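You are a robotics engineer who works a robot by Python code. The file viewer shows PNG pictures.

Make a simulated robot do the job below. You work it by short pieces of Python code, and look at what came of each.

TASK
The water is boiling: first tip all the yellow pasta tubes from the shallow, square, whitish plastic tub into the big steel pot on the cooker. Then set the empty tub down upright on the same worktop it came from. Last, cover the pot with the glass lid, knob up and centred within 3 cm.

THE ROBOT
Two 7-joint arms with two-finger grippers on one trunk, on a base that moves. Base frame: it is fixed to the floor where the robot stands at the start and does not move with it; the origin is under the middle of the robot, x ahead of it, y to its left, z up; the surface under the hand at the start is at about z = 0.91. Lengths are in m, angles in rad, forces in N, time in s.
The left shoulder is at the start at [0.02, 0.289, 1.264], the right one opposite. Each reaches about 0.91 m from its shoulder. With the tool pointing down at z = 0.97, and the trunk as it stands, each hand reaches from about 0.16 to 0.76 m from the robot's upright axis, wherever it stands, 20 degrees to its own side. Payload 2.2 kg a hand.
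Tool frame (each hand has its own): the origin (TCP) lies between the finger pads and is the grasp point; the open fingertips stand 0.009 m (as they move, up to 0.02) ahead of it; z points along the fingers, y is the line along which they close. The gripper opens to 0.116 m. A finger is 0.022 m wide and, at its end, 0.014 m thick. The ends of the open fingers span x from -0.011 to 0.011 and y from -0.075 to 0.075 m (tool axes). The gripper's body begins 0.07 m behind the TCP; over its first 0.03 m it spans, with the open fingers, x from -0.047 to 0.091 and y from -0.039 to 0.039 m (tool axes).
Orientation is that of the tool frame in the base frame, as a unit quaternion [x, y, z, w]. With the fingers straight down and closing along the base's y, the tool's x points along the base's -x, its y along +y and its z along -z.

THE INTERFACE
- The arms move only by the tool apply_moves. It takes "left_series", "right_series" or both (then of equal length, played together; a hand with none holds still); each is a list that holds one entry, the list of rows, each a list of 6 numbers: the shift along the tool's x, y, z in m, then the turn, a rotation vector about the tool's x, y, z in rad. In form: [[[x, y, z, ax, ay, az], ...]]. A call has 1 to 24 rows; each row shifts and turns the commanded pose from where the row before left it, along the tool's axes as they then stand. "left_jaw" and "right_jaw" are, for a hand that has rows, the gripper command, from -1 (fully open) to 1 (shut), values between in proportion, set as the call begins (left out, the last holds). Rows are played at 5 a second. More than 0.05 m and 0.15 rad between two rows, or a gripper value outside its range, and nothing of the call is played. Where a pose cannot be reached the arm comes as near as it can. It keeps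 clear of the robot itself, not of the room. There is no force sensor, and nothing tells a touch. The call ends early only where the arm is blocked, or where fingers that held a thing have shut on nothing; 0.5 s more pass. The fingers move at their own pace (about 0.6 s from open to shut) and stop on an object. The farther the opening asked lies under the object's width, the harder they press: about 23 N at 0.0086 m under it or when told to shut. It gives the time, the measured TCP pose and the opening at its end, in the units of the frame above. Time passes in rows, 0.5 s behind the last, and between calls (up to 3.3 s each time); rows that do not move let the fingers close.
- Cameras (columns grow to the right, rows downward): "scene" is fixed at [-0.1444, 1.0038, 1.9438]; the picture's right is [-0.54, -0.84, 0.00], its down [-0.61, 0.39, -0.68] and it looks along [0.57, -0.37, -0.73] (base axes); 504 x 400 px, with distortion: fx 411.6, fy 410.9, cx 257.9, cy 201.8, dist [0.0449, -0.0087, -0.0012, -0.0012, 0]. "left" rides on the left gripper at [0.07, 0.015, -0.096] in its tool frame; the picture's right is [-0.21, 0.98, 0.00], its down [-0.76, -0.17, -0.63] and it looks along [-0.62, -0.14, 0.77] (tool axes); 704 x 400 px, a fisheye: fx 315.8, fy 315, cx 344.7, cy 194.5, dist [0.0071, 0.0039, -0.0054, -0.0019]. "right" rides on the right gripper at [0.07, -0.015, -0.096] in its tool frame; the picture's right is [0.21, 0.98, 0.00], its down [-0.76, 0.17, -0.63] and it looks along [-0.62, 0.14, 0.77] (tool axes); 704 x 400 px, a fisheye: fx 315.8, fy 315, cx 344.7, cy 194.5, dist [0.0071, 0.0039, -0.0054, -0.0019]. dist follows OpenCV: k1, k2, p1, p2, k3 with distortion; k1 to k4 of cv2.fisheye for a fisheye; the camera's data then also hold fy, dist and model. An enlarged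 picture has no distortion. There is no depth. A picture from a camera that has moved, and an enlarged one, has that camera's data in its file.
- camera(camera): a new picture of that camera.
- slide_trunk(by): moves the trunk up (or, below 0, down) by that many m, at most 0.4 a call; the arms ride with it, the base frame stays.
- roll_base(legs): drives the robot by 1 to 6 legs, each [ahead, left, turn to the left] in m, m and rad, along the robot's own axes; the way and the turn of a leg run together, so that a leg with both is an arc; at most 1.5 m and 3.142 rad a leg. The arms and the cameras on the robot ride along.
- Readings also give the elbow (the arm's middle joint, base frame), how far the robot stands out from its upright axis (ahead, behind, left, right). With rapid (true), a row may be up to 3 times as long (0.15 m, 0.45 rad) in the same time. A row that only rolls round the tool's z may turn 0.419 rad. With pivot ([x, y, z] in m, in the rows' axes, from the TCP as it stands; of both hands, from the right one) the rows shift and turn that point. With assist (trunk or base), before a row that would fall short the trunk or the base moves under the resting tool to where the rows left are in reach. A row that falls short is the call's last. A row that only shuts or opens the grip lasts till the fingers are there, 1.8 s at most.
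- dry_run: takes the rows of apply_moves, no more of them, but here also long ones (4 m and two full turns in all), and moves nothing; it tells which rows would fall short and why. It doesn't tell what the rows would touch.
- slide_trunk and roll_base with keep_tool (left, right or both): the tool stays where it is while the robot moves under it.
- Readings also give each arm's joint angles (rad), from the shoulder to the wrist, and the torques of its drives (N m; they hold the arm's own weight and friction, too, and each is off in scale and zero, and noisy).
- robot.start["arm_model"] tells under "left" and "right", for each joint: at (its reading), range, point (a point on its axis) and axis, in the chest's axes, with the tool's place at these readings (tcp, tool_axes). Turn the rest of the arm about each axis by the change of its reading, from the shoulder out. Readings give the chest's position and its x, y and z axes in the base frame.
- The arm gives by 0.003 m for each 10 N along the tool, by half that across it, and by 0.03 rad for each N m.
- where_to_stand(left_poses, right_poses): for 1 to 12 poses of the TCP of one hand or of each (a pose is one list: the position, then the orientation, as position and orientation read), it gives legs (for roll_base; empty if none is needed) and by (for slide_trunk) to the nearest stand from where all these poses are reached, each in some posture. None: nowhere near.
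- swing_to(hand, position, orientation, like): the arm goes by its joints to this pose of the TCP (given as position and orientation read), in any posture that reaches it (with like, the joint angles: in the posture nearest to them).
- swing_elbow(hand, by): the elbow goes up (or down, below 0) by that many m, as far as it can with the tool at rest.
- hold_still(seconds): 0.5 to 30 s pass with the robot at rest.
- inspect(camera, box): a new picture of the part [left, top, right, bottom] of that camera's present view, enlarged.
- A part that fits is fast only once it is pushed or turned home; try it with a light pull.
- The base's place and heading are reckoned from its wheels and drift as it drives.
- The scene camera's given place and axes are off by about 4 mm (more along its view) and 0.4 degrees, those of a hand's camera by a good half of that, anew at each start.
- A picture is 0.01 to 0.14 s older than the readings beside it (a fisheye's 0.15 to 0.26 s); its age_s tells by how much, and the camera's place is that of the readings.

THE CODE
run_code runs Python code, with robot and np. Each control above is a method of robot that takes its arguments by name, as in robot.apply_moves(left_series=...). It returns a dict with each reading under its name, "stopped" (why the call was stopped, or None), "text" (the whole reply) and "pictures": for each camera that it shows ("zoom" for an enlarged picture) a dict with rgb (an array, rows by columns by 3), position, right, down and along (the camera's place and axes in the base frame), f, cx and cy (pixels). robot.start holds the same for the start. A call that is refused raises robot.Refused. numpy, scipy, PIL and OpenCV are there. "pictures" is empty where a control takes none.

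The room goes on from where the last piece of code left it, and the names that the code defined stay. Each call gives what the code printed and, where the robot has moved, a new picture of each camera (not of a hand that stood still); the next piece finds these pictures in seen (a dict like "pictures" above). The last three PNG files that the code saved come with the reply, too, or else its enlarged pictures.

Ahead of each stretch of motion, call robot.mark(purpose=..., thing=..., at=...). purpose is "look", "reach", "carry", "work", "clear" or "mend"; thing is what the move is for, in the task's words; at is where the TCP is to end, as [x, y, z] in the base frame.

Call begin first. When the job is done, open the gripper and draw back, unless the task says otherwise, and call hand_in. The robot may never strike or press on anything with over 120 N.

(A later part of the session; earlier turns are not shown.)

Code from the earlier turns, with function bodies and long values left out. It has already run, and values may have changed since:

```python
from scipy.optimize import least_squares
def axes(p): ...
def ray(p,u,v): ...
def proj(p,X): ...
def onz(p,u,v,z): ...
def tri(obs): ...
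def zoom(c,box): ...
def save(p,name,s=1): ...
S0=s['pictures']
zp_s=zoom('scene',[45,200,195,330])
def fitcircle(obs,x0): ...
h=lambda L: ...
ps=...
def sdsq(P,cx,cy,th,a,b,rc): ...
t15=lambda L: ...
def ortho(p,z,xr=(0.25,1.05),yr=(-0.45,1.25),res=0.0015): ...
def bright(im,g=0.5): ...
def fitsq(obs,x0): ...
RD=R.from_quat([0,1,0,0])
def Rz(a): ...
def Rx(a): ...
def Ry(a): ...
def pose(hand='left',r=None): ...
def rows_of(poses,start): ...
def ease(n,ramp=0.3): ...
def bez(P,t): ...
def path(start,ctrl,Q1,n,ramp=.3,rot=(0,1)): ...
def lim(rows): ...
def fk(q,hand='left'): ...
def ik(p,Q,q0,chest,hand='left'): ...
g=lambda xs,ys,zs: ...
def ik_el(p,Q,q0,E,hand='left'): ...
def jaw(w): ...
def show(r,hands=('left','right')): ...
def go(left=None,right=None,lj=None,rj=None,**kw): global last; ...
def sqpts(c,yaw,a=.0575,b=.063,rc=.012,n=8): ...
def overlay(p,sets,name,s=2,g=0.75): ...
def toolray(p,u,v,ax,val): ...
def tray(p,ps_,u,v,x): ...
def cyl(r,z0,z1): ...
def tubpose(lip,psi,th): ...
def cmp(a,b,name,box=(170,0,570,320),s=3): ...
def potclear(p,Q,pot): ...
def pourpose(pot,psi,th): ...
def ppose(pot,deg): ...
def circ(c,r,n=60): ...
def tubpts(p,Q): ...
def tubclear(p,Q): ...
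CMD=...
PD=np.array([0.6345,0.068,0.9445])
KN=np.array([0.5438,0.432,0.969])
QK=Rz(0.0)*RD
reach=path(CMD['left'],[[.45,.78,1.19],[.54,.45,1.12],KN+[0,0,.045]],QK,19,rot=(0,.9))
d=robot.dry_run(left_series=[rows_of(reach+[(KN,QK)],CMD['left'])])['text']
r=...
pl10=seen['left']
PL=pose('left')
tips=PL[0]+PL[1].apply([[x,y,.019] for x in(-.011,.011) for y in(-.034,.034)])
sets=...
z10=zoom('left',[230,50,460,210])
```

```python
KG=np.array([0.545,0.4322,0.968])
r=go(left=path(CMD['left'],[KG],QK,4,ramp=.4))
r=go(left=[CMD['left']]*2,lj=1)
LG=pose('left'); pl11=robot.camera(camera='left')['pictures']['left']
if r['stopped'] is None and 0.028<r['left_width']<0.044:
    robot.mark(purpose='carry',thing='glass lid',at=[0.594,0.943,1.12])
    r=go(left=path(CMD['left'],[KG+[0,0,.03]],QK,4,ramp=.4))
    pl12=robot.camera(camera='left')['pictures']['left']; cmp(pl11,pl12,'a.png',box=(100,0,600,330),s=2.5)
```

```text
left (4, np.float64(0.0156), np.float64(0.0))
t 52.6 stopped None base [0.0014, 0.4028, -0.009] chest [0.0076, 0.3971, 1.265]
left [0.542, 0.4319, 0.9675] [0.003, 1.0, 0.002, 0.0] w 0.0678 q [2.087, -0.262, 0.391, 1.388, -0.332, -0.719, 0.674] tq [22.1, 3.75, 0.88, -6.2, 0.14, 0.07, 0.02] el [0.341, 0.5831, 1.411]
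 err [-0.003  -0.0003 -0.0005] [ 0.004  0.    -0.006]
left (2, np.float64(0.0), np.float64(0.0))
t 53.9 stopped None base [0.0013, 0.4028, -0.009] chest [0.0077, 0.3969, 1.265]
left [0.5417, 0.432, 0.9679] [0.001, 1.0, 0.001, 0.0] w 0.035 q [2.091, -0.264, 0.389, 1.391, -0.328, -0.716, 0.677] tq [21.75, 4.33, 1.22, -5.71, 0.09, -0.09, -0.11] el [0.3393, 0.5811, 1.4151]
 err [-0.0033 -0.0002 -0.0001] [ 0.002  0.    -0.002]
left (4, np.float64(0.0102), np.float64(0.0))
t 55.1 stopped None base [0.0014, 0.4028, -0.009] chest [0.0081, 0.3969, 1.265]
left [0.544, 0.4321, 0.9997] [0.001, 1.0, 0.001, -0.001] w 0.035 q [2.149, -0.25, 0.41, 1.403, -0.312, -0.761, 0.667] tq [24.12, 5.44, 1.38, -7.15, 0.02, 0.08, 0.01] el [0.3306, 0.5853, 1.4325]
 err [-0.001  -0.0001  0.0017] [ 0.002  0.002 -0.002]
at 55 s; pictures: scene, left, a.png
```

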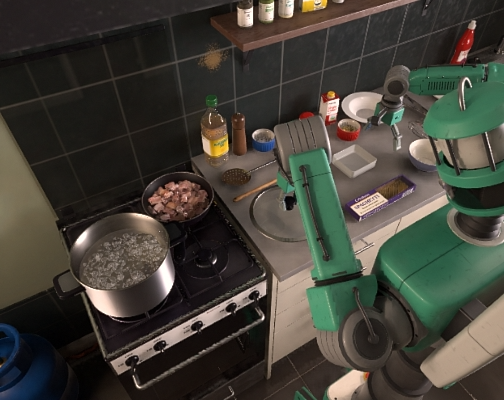

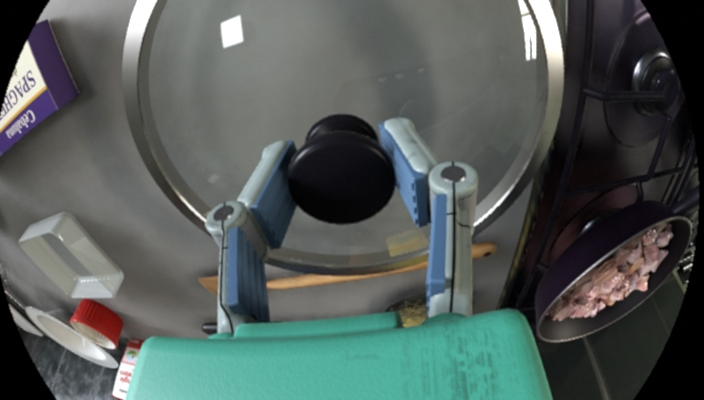

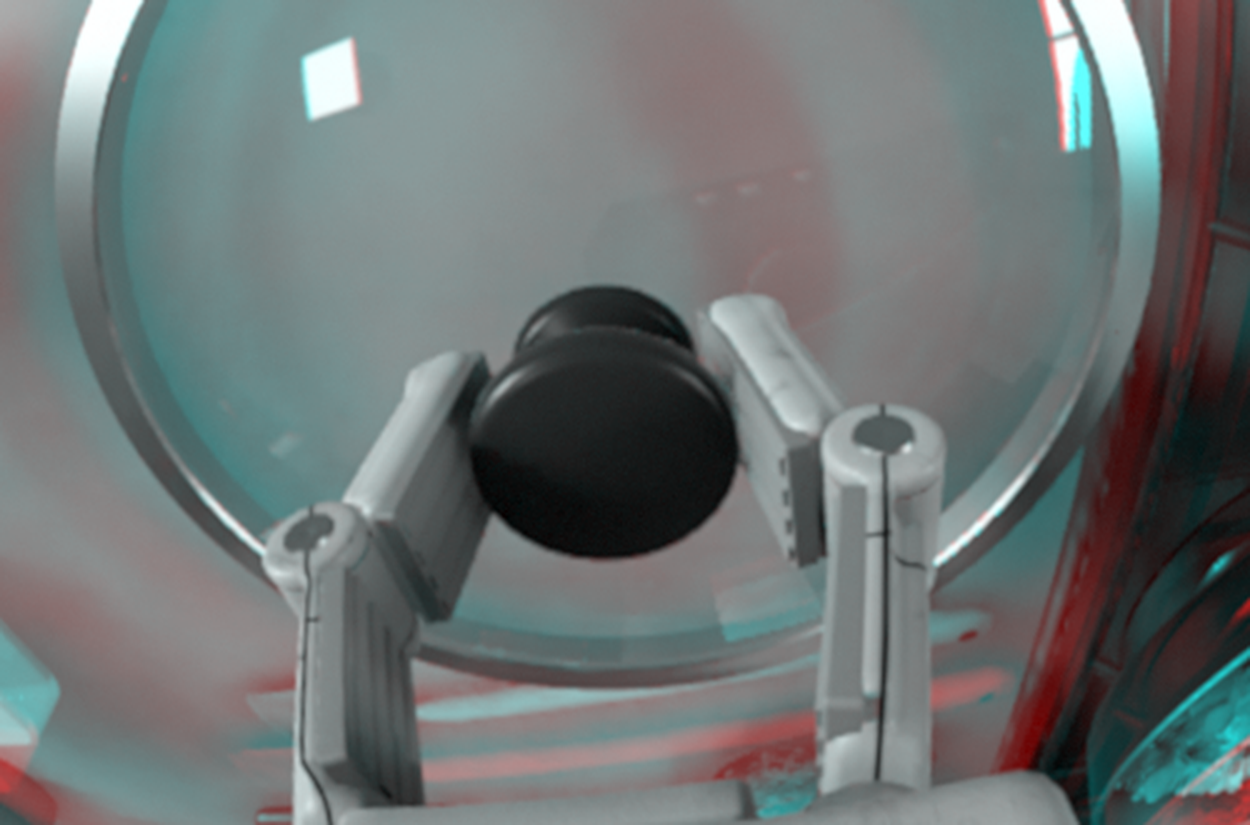

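```python
pot=np.array([0.5935,0.943,1.069]); PH=np.array([0.592,0.943,1.145])
carry=path(CMD['left'],[[.548,.44,1.17],[.56,.56,1.23],[.592,.93,1.205],PH],QK,22,ramp=.35)
print([(round(p[1]+.126,2),round(p[2]-.058,3)) for p,_ in carry[5:16]])
d=robot.dry_run(left_series=[rows_of(carry+[(PH-[0,0,.03],QK)],CMD['left'])])['text']; print(d)
if d.startswith('every'): r=go(left=carry)
```

```text
[(np.float64(0.6), np.float64(1.055)), (np.float64(0.62), np.float64(1.081)), (np.float64(0.66), np.float64(1.1)), (np.float64(0.69), np.float64(1.115)), (np.float64(0.73), np.float64(1.125)), (np.float64(0.77), np.float64(1.131)), (np.float64(0.81), np.float64(1.135)), (np.float64(0.84), np.float64(1.137)), (np.float64(0.88), np.float64(1.137)), (np.float64(0.92), np.float64(1.135)), (np.float64(0.96), np.float64(1.131))]
every row is in reach
left (22, np.float64(0.0384), np.float64(0.0))
t 60.5 stopped None base [0.0014, 0.4028, -0.009] chest [0.0073, 0.4016, 1.264]
left [0.5908, 0.9416, 1.1469] [0.001, 1.0, 0.0, -0.001] w 0.035 q [2.349, 0.59, 0.133, 1.159, -0.545, -1.19, -0.122] tq [22.93, -9.58, 4.16, -8.59, 0.09, -0.03, -0.04] el [0.2665, 0.8862, 1.4584]
 err [-0.0012 -0.0014  0.0019] [ 0.     0.002 -0.002]
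at 61 s; pictures: scene, left
```

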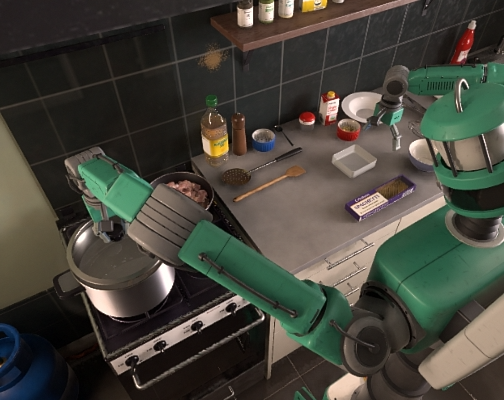

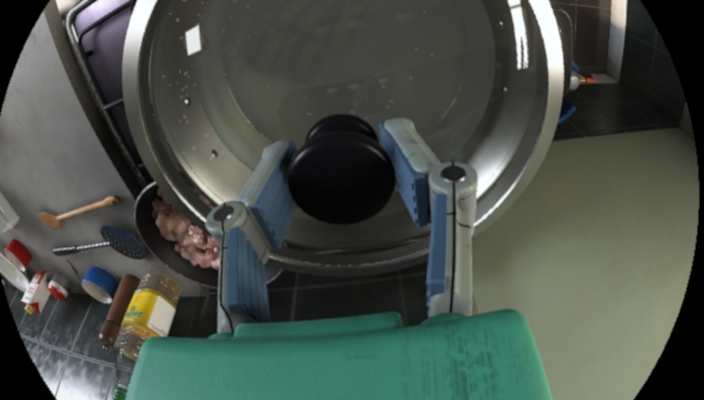

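```python
pl13=seen['left']; PL=pose('left')
lidc=PL[0]+np.array([0.003,-0.002,-0.047])
sets=[(circ(np.array([.5935,.9418,1.069]),.1257),(255,0,0)),(circ(lidc,.1255),(0,255,0))]
overlay(pl13,sets,'a.png',g=.6)
z13=zoom('scene',[55,205,185,310]); save(bright(z13['rgb'],.7),'b.png',2)
z13p=zoom('left',[210,0,420,130]); im=z13p['rgb'].astype(float); lo,hi=np.percentile(im,[8,90]); save(np.clip((im-lo)/(hi-lo)*255,0,255).astype(np.uint8),'c.png',1.5)
```

```text
at 61 s; pictures: a.png, b.png, c.png
```

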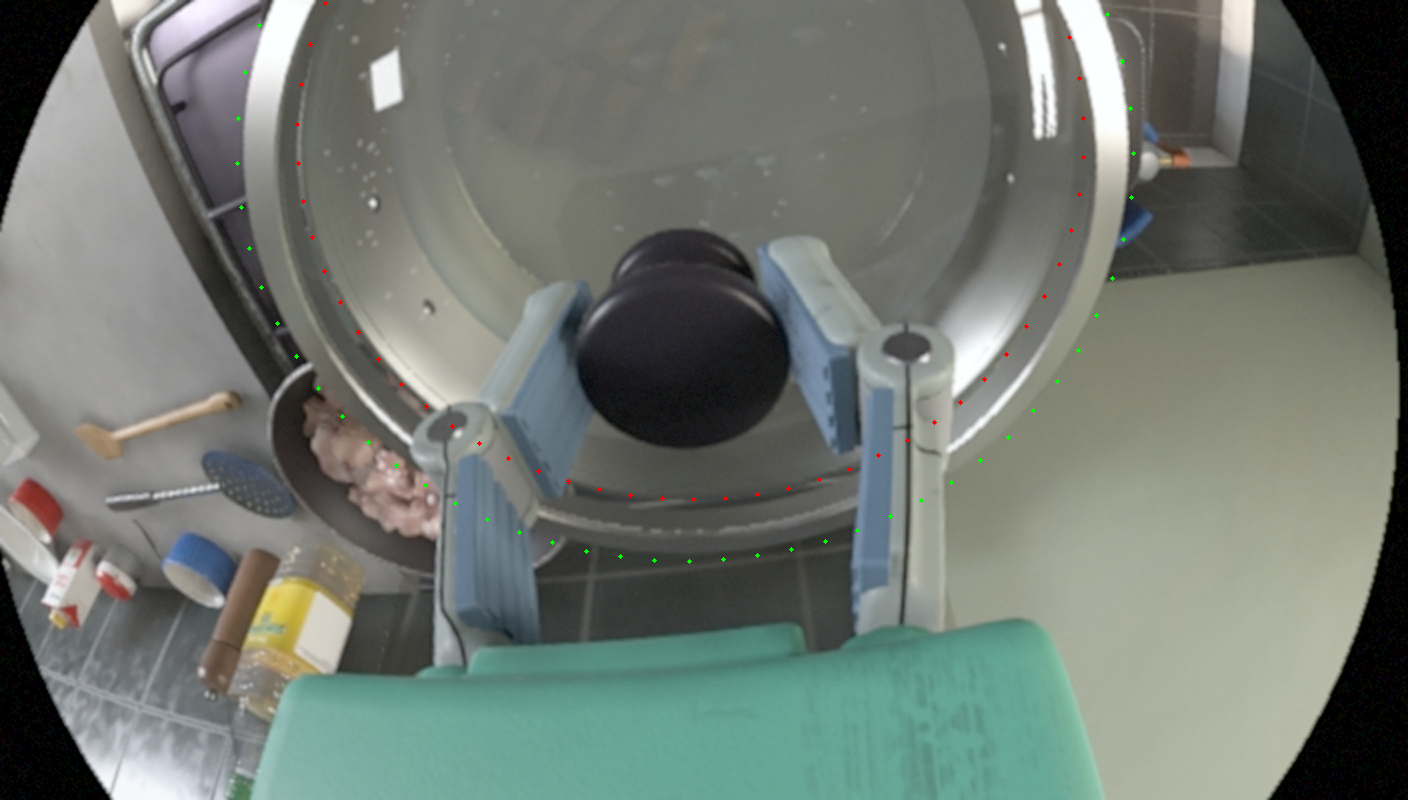

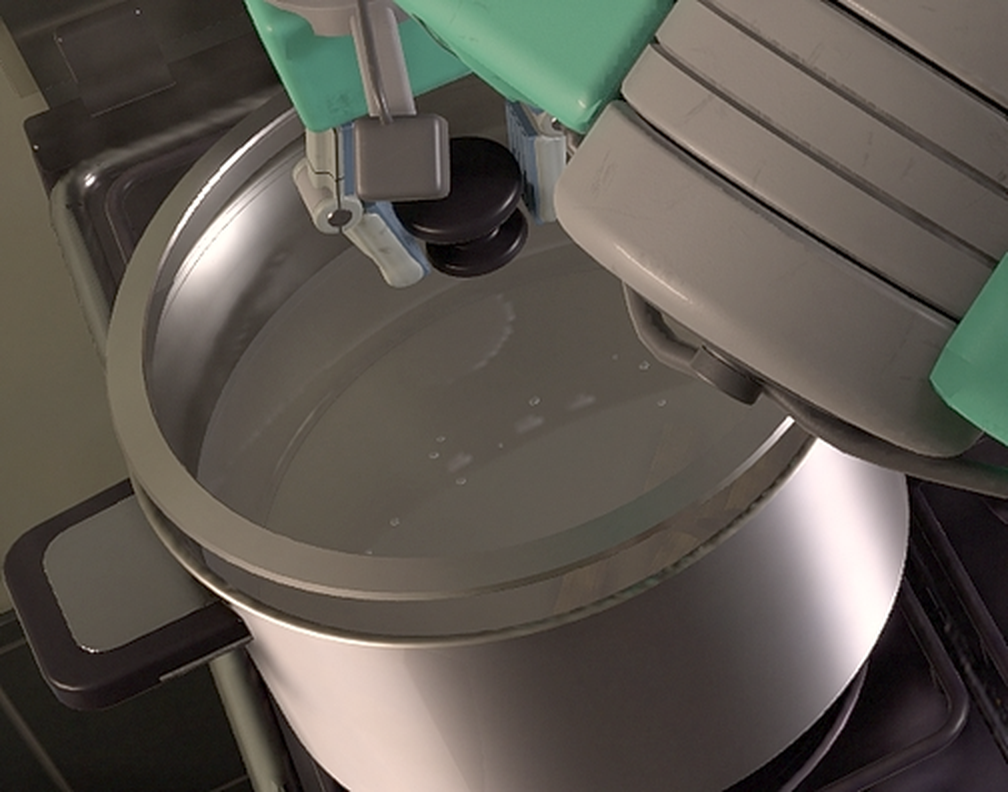

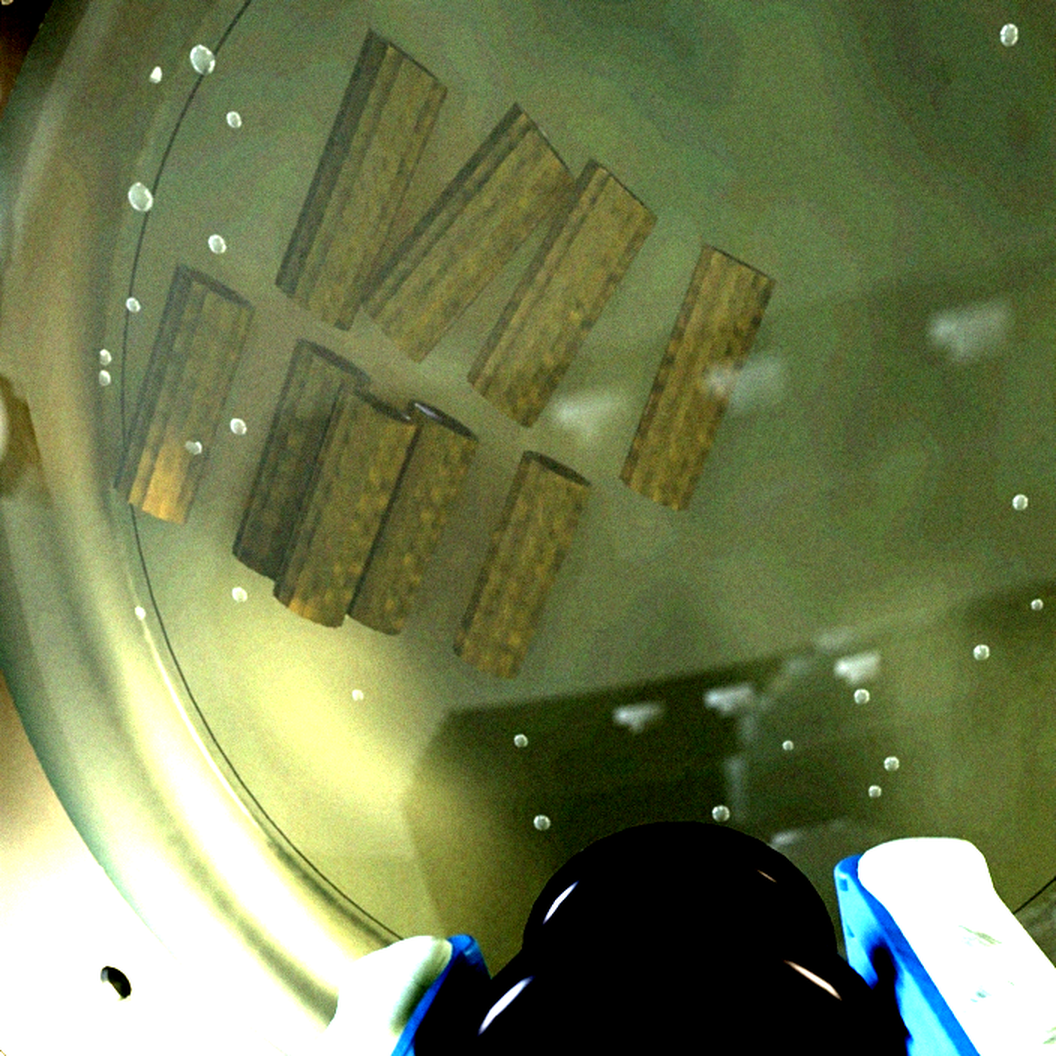

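```python
ll13=h([(272,0),(250,80),(244,160),(262,275),(322,378),(400,455),(560,537),(690,553),(840,528),(960,462),(1060,358),(1118,240),(1129,140),(1105,15)])
ls13=h([(106,360),(124,452),(200,540),(300,585),(420,602),(560,581),(700,513),(130,268),(200,165),(290,92)])
ps13=h([(134,492),(180,568),(260,621),(400,648),(560,623),(700,558),(815,447)])
def fitR(p,pts,Rr,x0):
    o=least_squares(lambda x:[np.hypot(*(onz(p,u,v,x[2])[:2]-x[:2]))-Rr for u,v in pts],x0); return o.x,np.abs(o.fun).max().round(4)
def fitZ(p,pts,z):
    o=least_squares(lambda x:[np.hypot(*(onz(p,u,v,z)[:2]-x[:2]))-x[2] for u,v in pts],[.59,.95,.125]); return o.x,np.abs(o.fun).max().round(4)
print('lid hand',fitR(pl13,ll13,.125,[.59,.94,1.1]),fitR(pl13,ll13,.124,[.59,.94,1.1]))
print('pot scene',fitZ(zp_s,ps,1.069),fitZ(z13,ps13,1.069))
for z in(1.095,1.098,1.101): print('lid scene',z,fitZ(z13,ls13,z))
```

```text
lid hand (array([0.5926, 0.9401, 1.0972]), np.float64(0.0015)) (array([0.592 , 0.9402, 1.0984]), np.float64(0.0015))
pot scene (array([0.5962, 0.9551, 0.1257]), np.float64(0.0018)) (array([0.5975, 0.9555, 0.1272]), np.float64(0.0007))
lid scene 1.095 (array([0.5957, 0.95  , 0.1278]), np.float64(0.0012))
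lid scene 1.098 (array([0.5931, 0.9502, 0.1273]), np.float64(0.0012))
lid scene 1.101 (array([0.5905, 0.9504, 0.1269]), np.float64(0.0012))
at 61 s; pictures: none, as the robot has not moved
```

```python
PF=np.array([0.595,0.9465,1.1165])
r=go(left=path(CMD['left'],[PF+[0,0,.018],PF],QK,5,ramp=.5))
pl14=robot.camera(camera='left')['pictures']['left']; cmp(pl13,pl14,'a.png',box=(100,0,600,330),s=2.5)
z14=zoom('scene',[55,205,185,310]); save(bright(z14['rgb'],.7),'b.png',2)
```

```text
left (5, np.float64(0.009), np.float64(0.0))
t 61.9 stopped None base [0.0014, 0.4028, -0.009] chest [0.0078, 0.4023, 1.2634]
left [0.5951, 0.9465, 1.1199] [0.001, 1.0, 0.0, 0.0] w 0.035 q [2.293, 0.595, 0.136, 1.143, -0.539, -1.15, -0.134] tq [20.87, -8.21, 2.99, -6.2, 0.16, 0.14, 0.07] el [0.2733, 0.8866, 1.4427]
 err [0.0001 0.     0.0034] [ 0.     0.    -0.002]
at 62 s; pictures: scene, left, a.png, b.png
```

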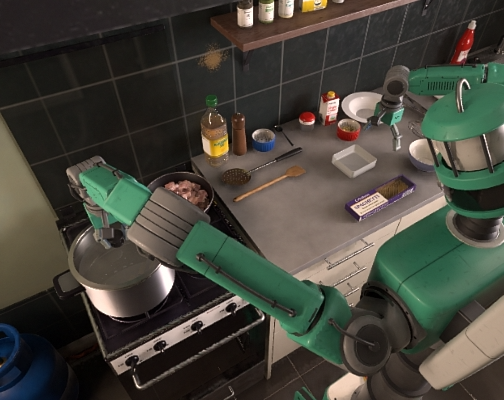

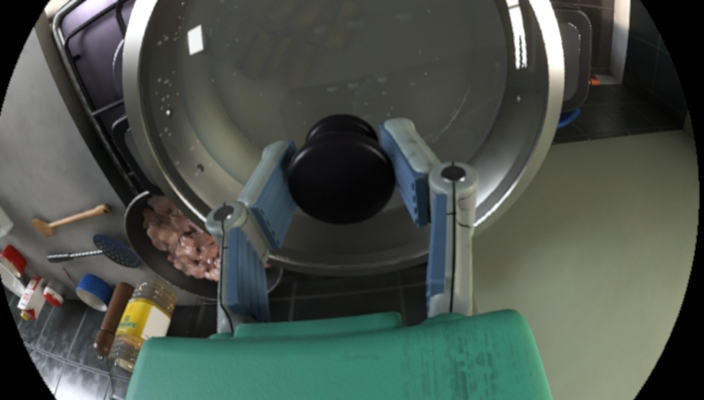

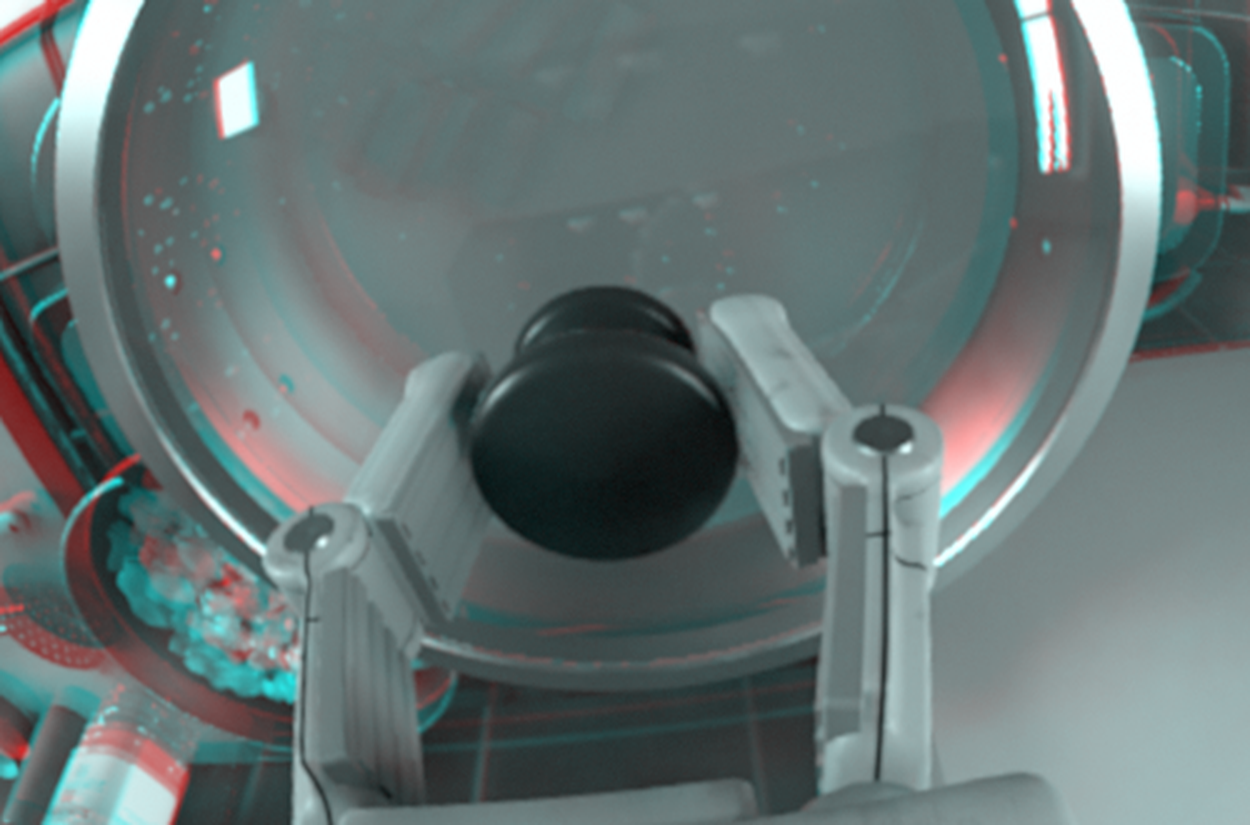

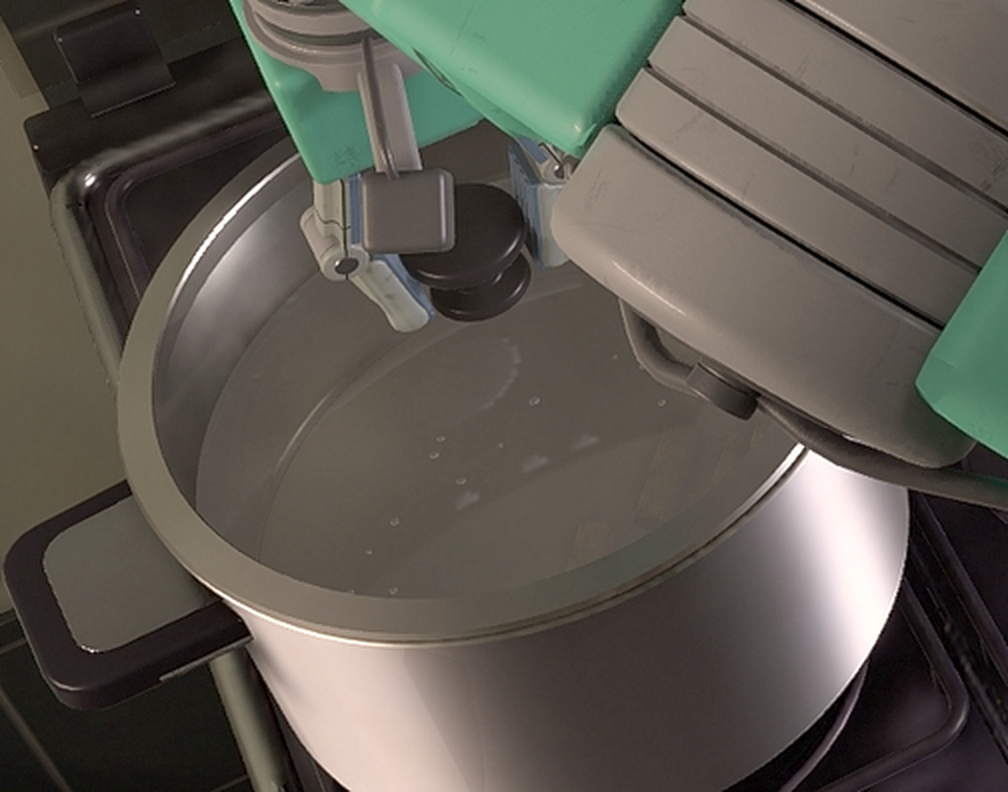

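```python
PE=np.array([0.44,0.90,1.26])
robot.mark(purpose='clear',thing='glass lid',at=[float(x) for x in PE])
r=go(left=[CMD['left']],lj=-1)
if r['left_width']>0.07: r=go(left=path(CMD['left'],[PF+[0,0,.11],PE],QK,9,ramp=.4))
z15=zoom('left',[225,0,545,290]); save(bright(z15['rgb'],.8),'a.png',1.5)
z15s=zoom('scene',[45,200,195,330]); save(bright(z15s['rgb'],.8),'b.png',2)
sc=robot.camera(camera='scene')['pictures']['scene']; cmp(S0['scene'],sc,'c.png',box=(0,0,504,400),s=2.4)
```

```text
left (1, np.float64(0.0), np.float64(0.0))
t 63.1 stopped None base [0.0013, 0.4028, -0.009] chest [0.008, 0.4021, 1.2634]
left [0.5942, 0.9455, 1.1176] [0.001, 1.0, -0.001, -0.001] w 0.1144 q [2.288, 0.597, 0.138, 1.141, -0.538, -1.15, -0.136] tq [21.19, -8.2, 3.25, -7.02, 0.08, 0.02, -0.02] el [0.2753, 0.8857, 1.4384]
 err [-0.0008 -0.001   0.0011] [-0.002  0.002 -0.002]
left (9, np.float64(0.0367), np.float64(0.0))
t 66.1 stopped None base [0.0014, 0.4028, -0.009] chest [0.007, 0.402, 1.264]
left [0.4382, 0.8996, 1.2597] [0.001, 1.0, 0.0, -0.001] w 0.1144 q [2.962, 0.482, -0.175, 1.724, -0.469, -1.173, -0.08] tq [12.26, -9.72, 3.16, -7.42, -0.02, 0.1, -0.05] el [0.1155, 0.8613, 1.5735]
 err [-0.0018 -0.0004 -0.0003] [ 0.     0.002 -0.002]
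at 66 s; pictures: scene, left, a.png, b.png, c.png
```

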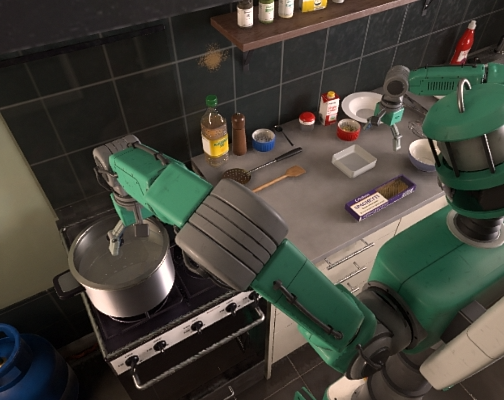

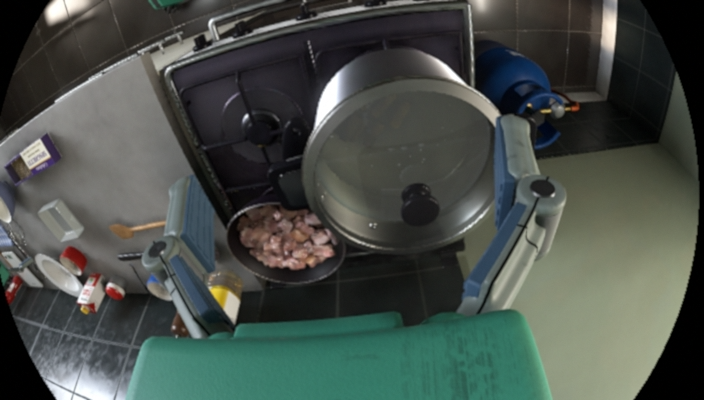

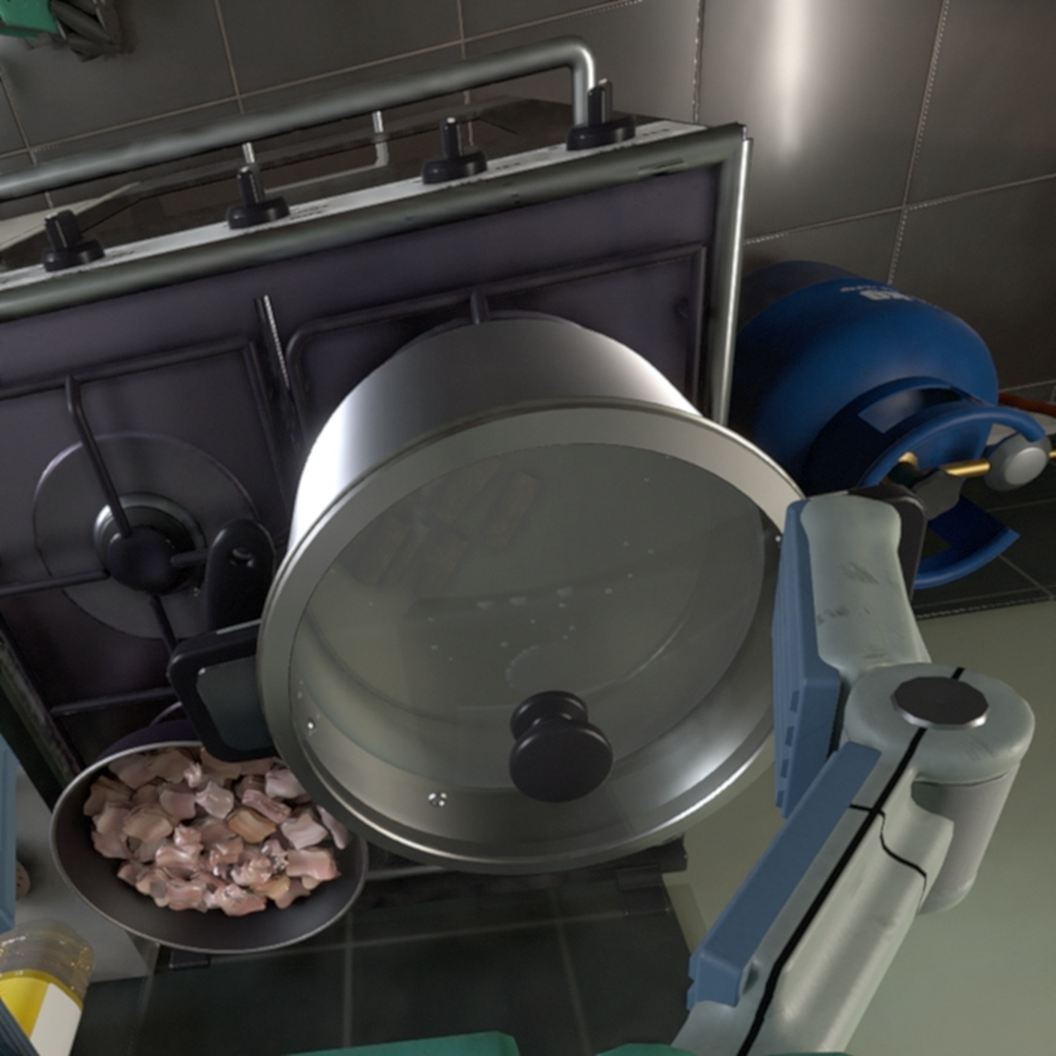

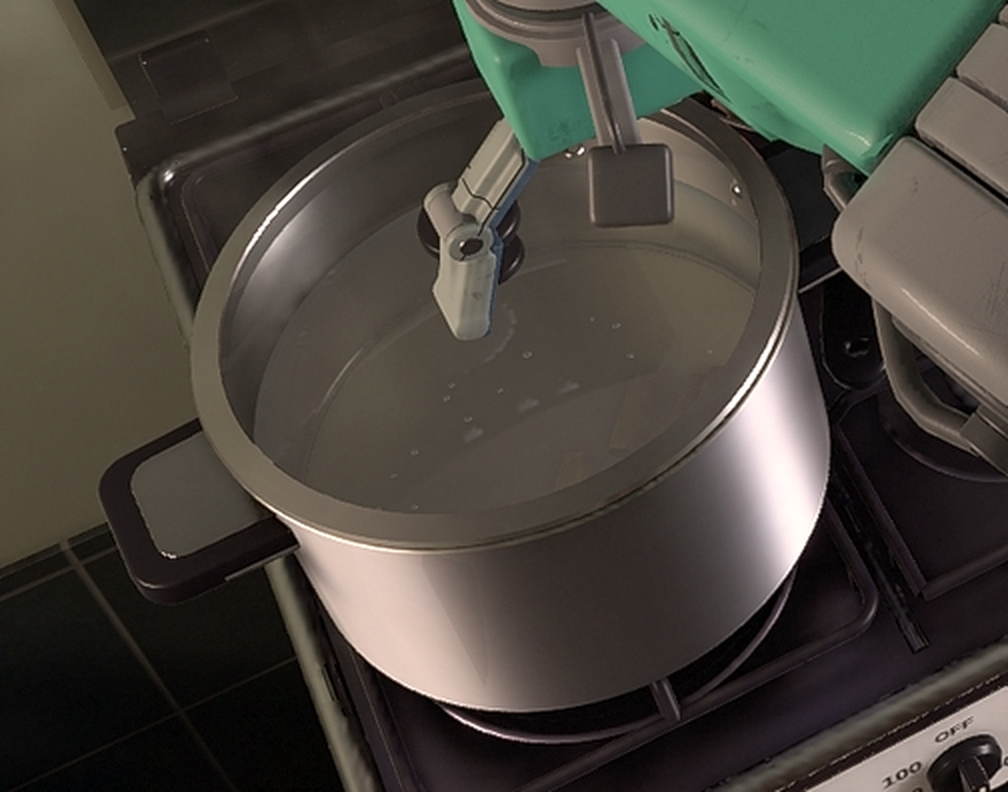

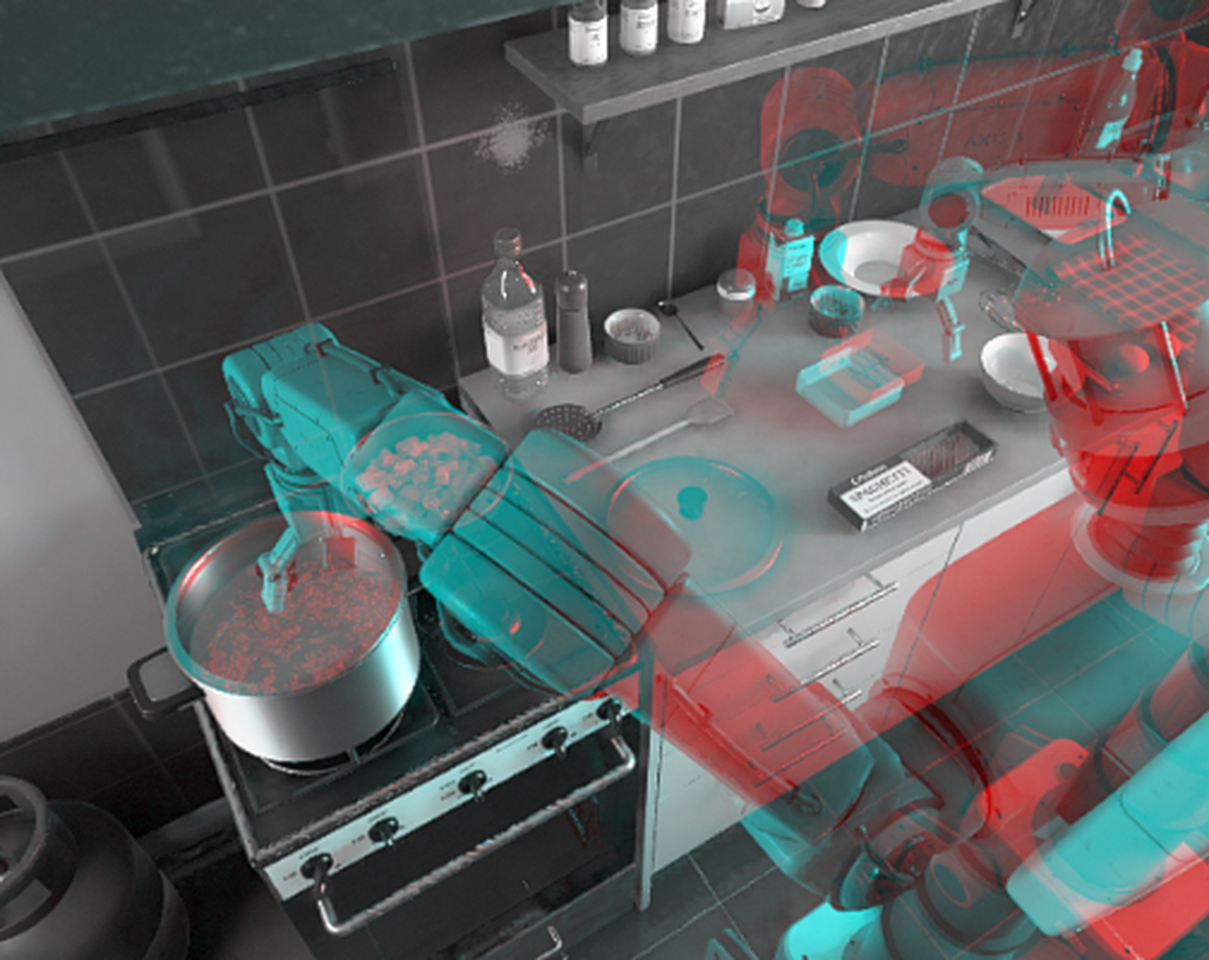

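```python
k=onz(z15,561/1.5,760/1.5,1.120); print('knob',k,'off pot centre',np.hypot(k[0]-.5935,k[1]-.9418))
```

```text
knob [0.5912 0.9447 1.12  ] off pot centre 0.0037384768860969997
at 66 s; pictures: none, as the robot has not moved
```

Request:
hand_in()

```text
Handed in.
```

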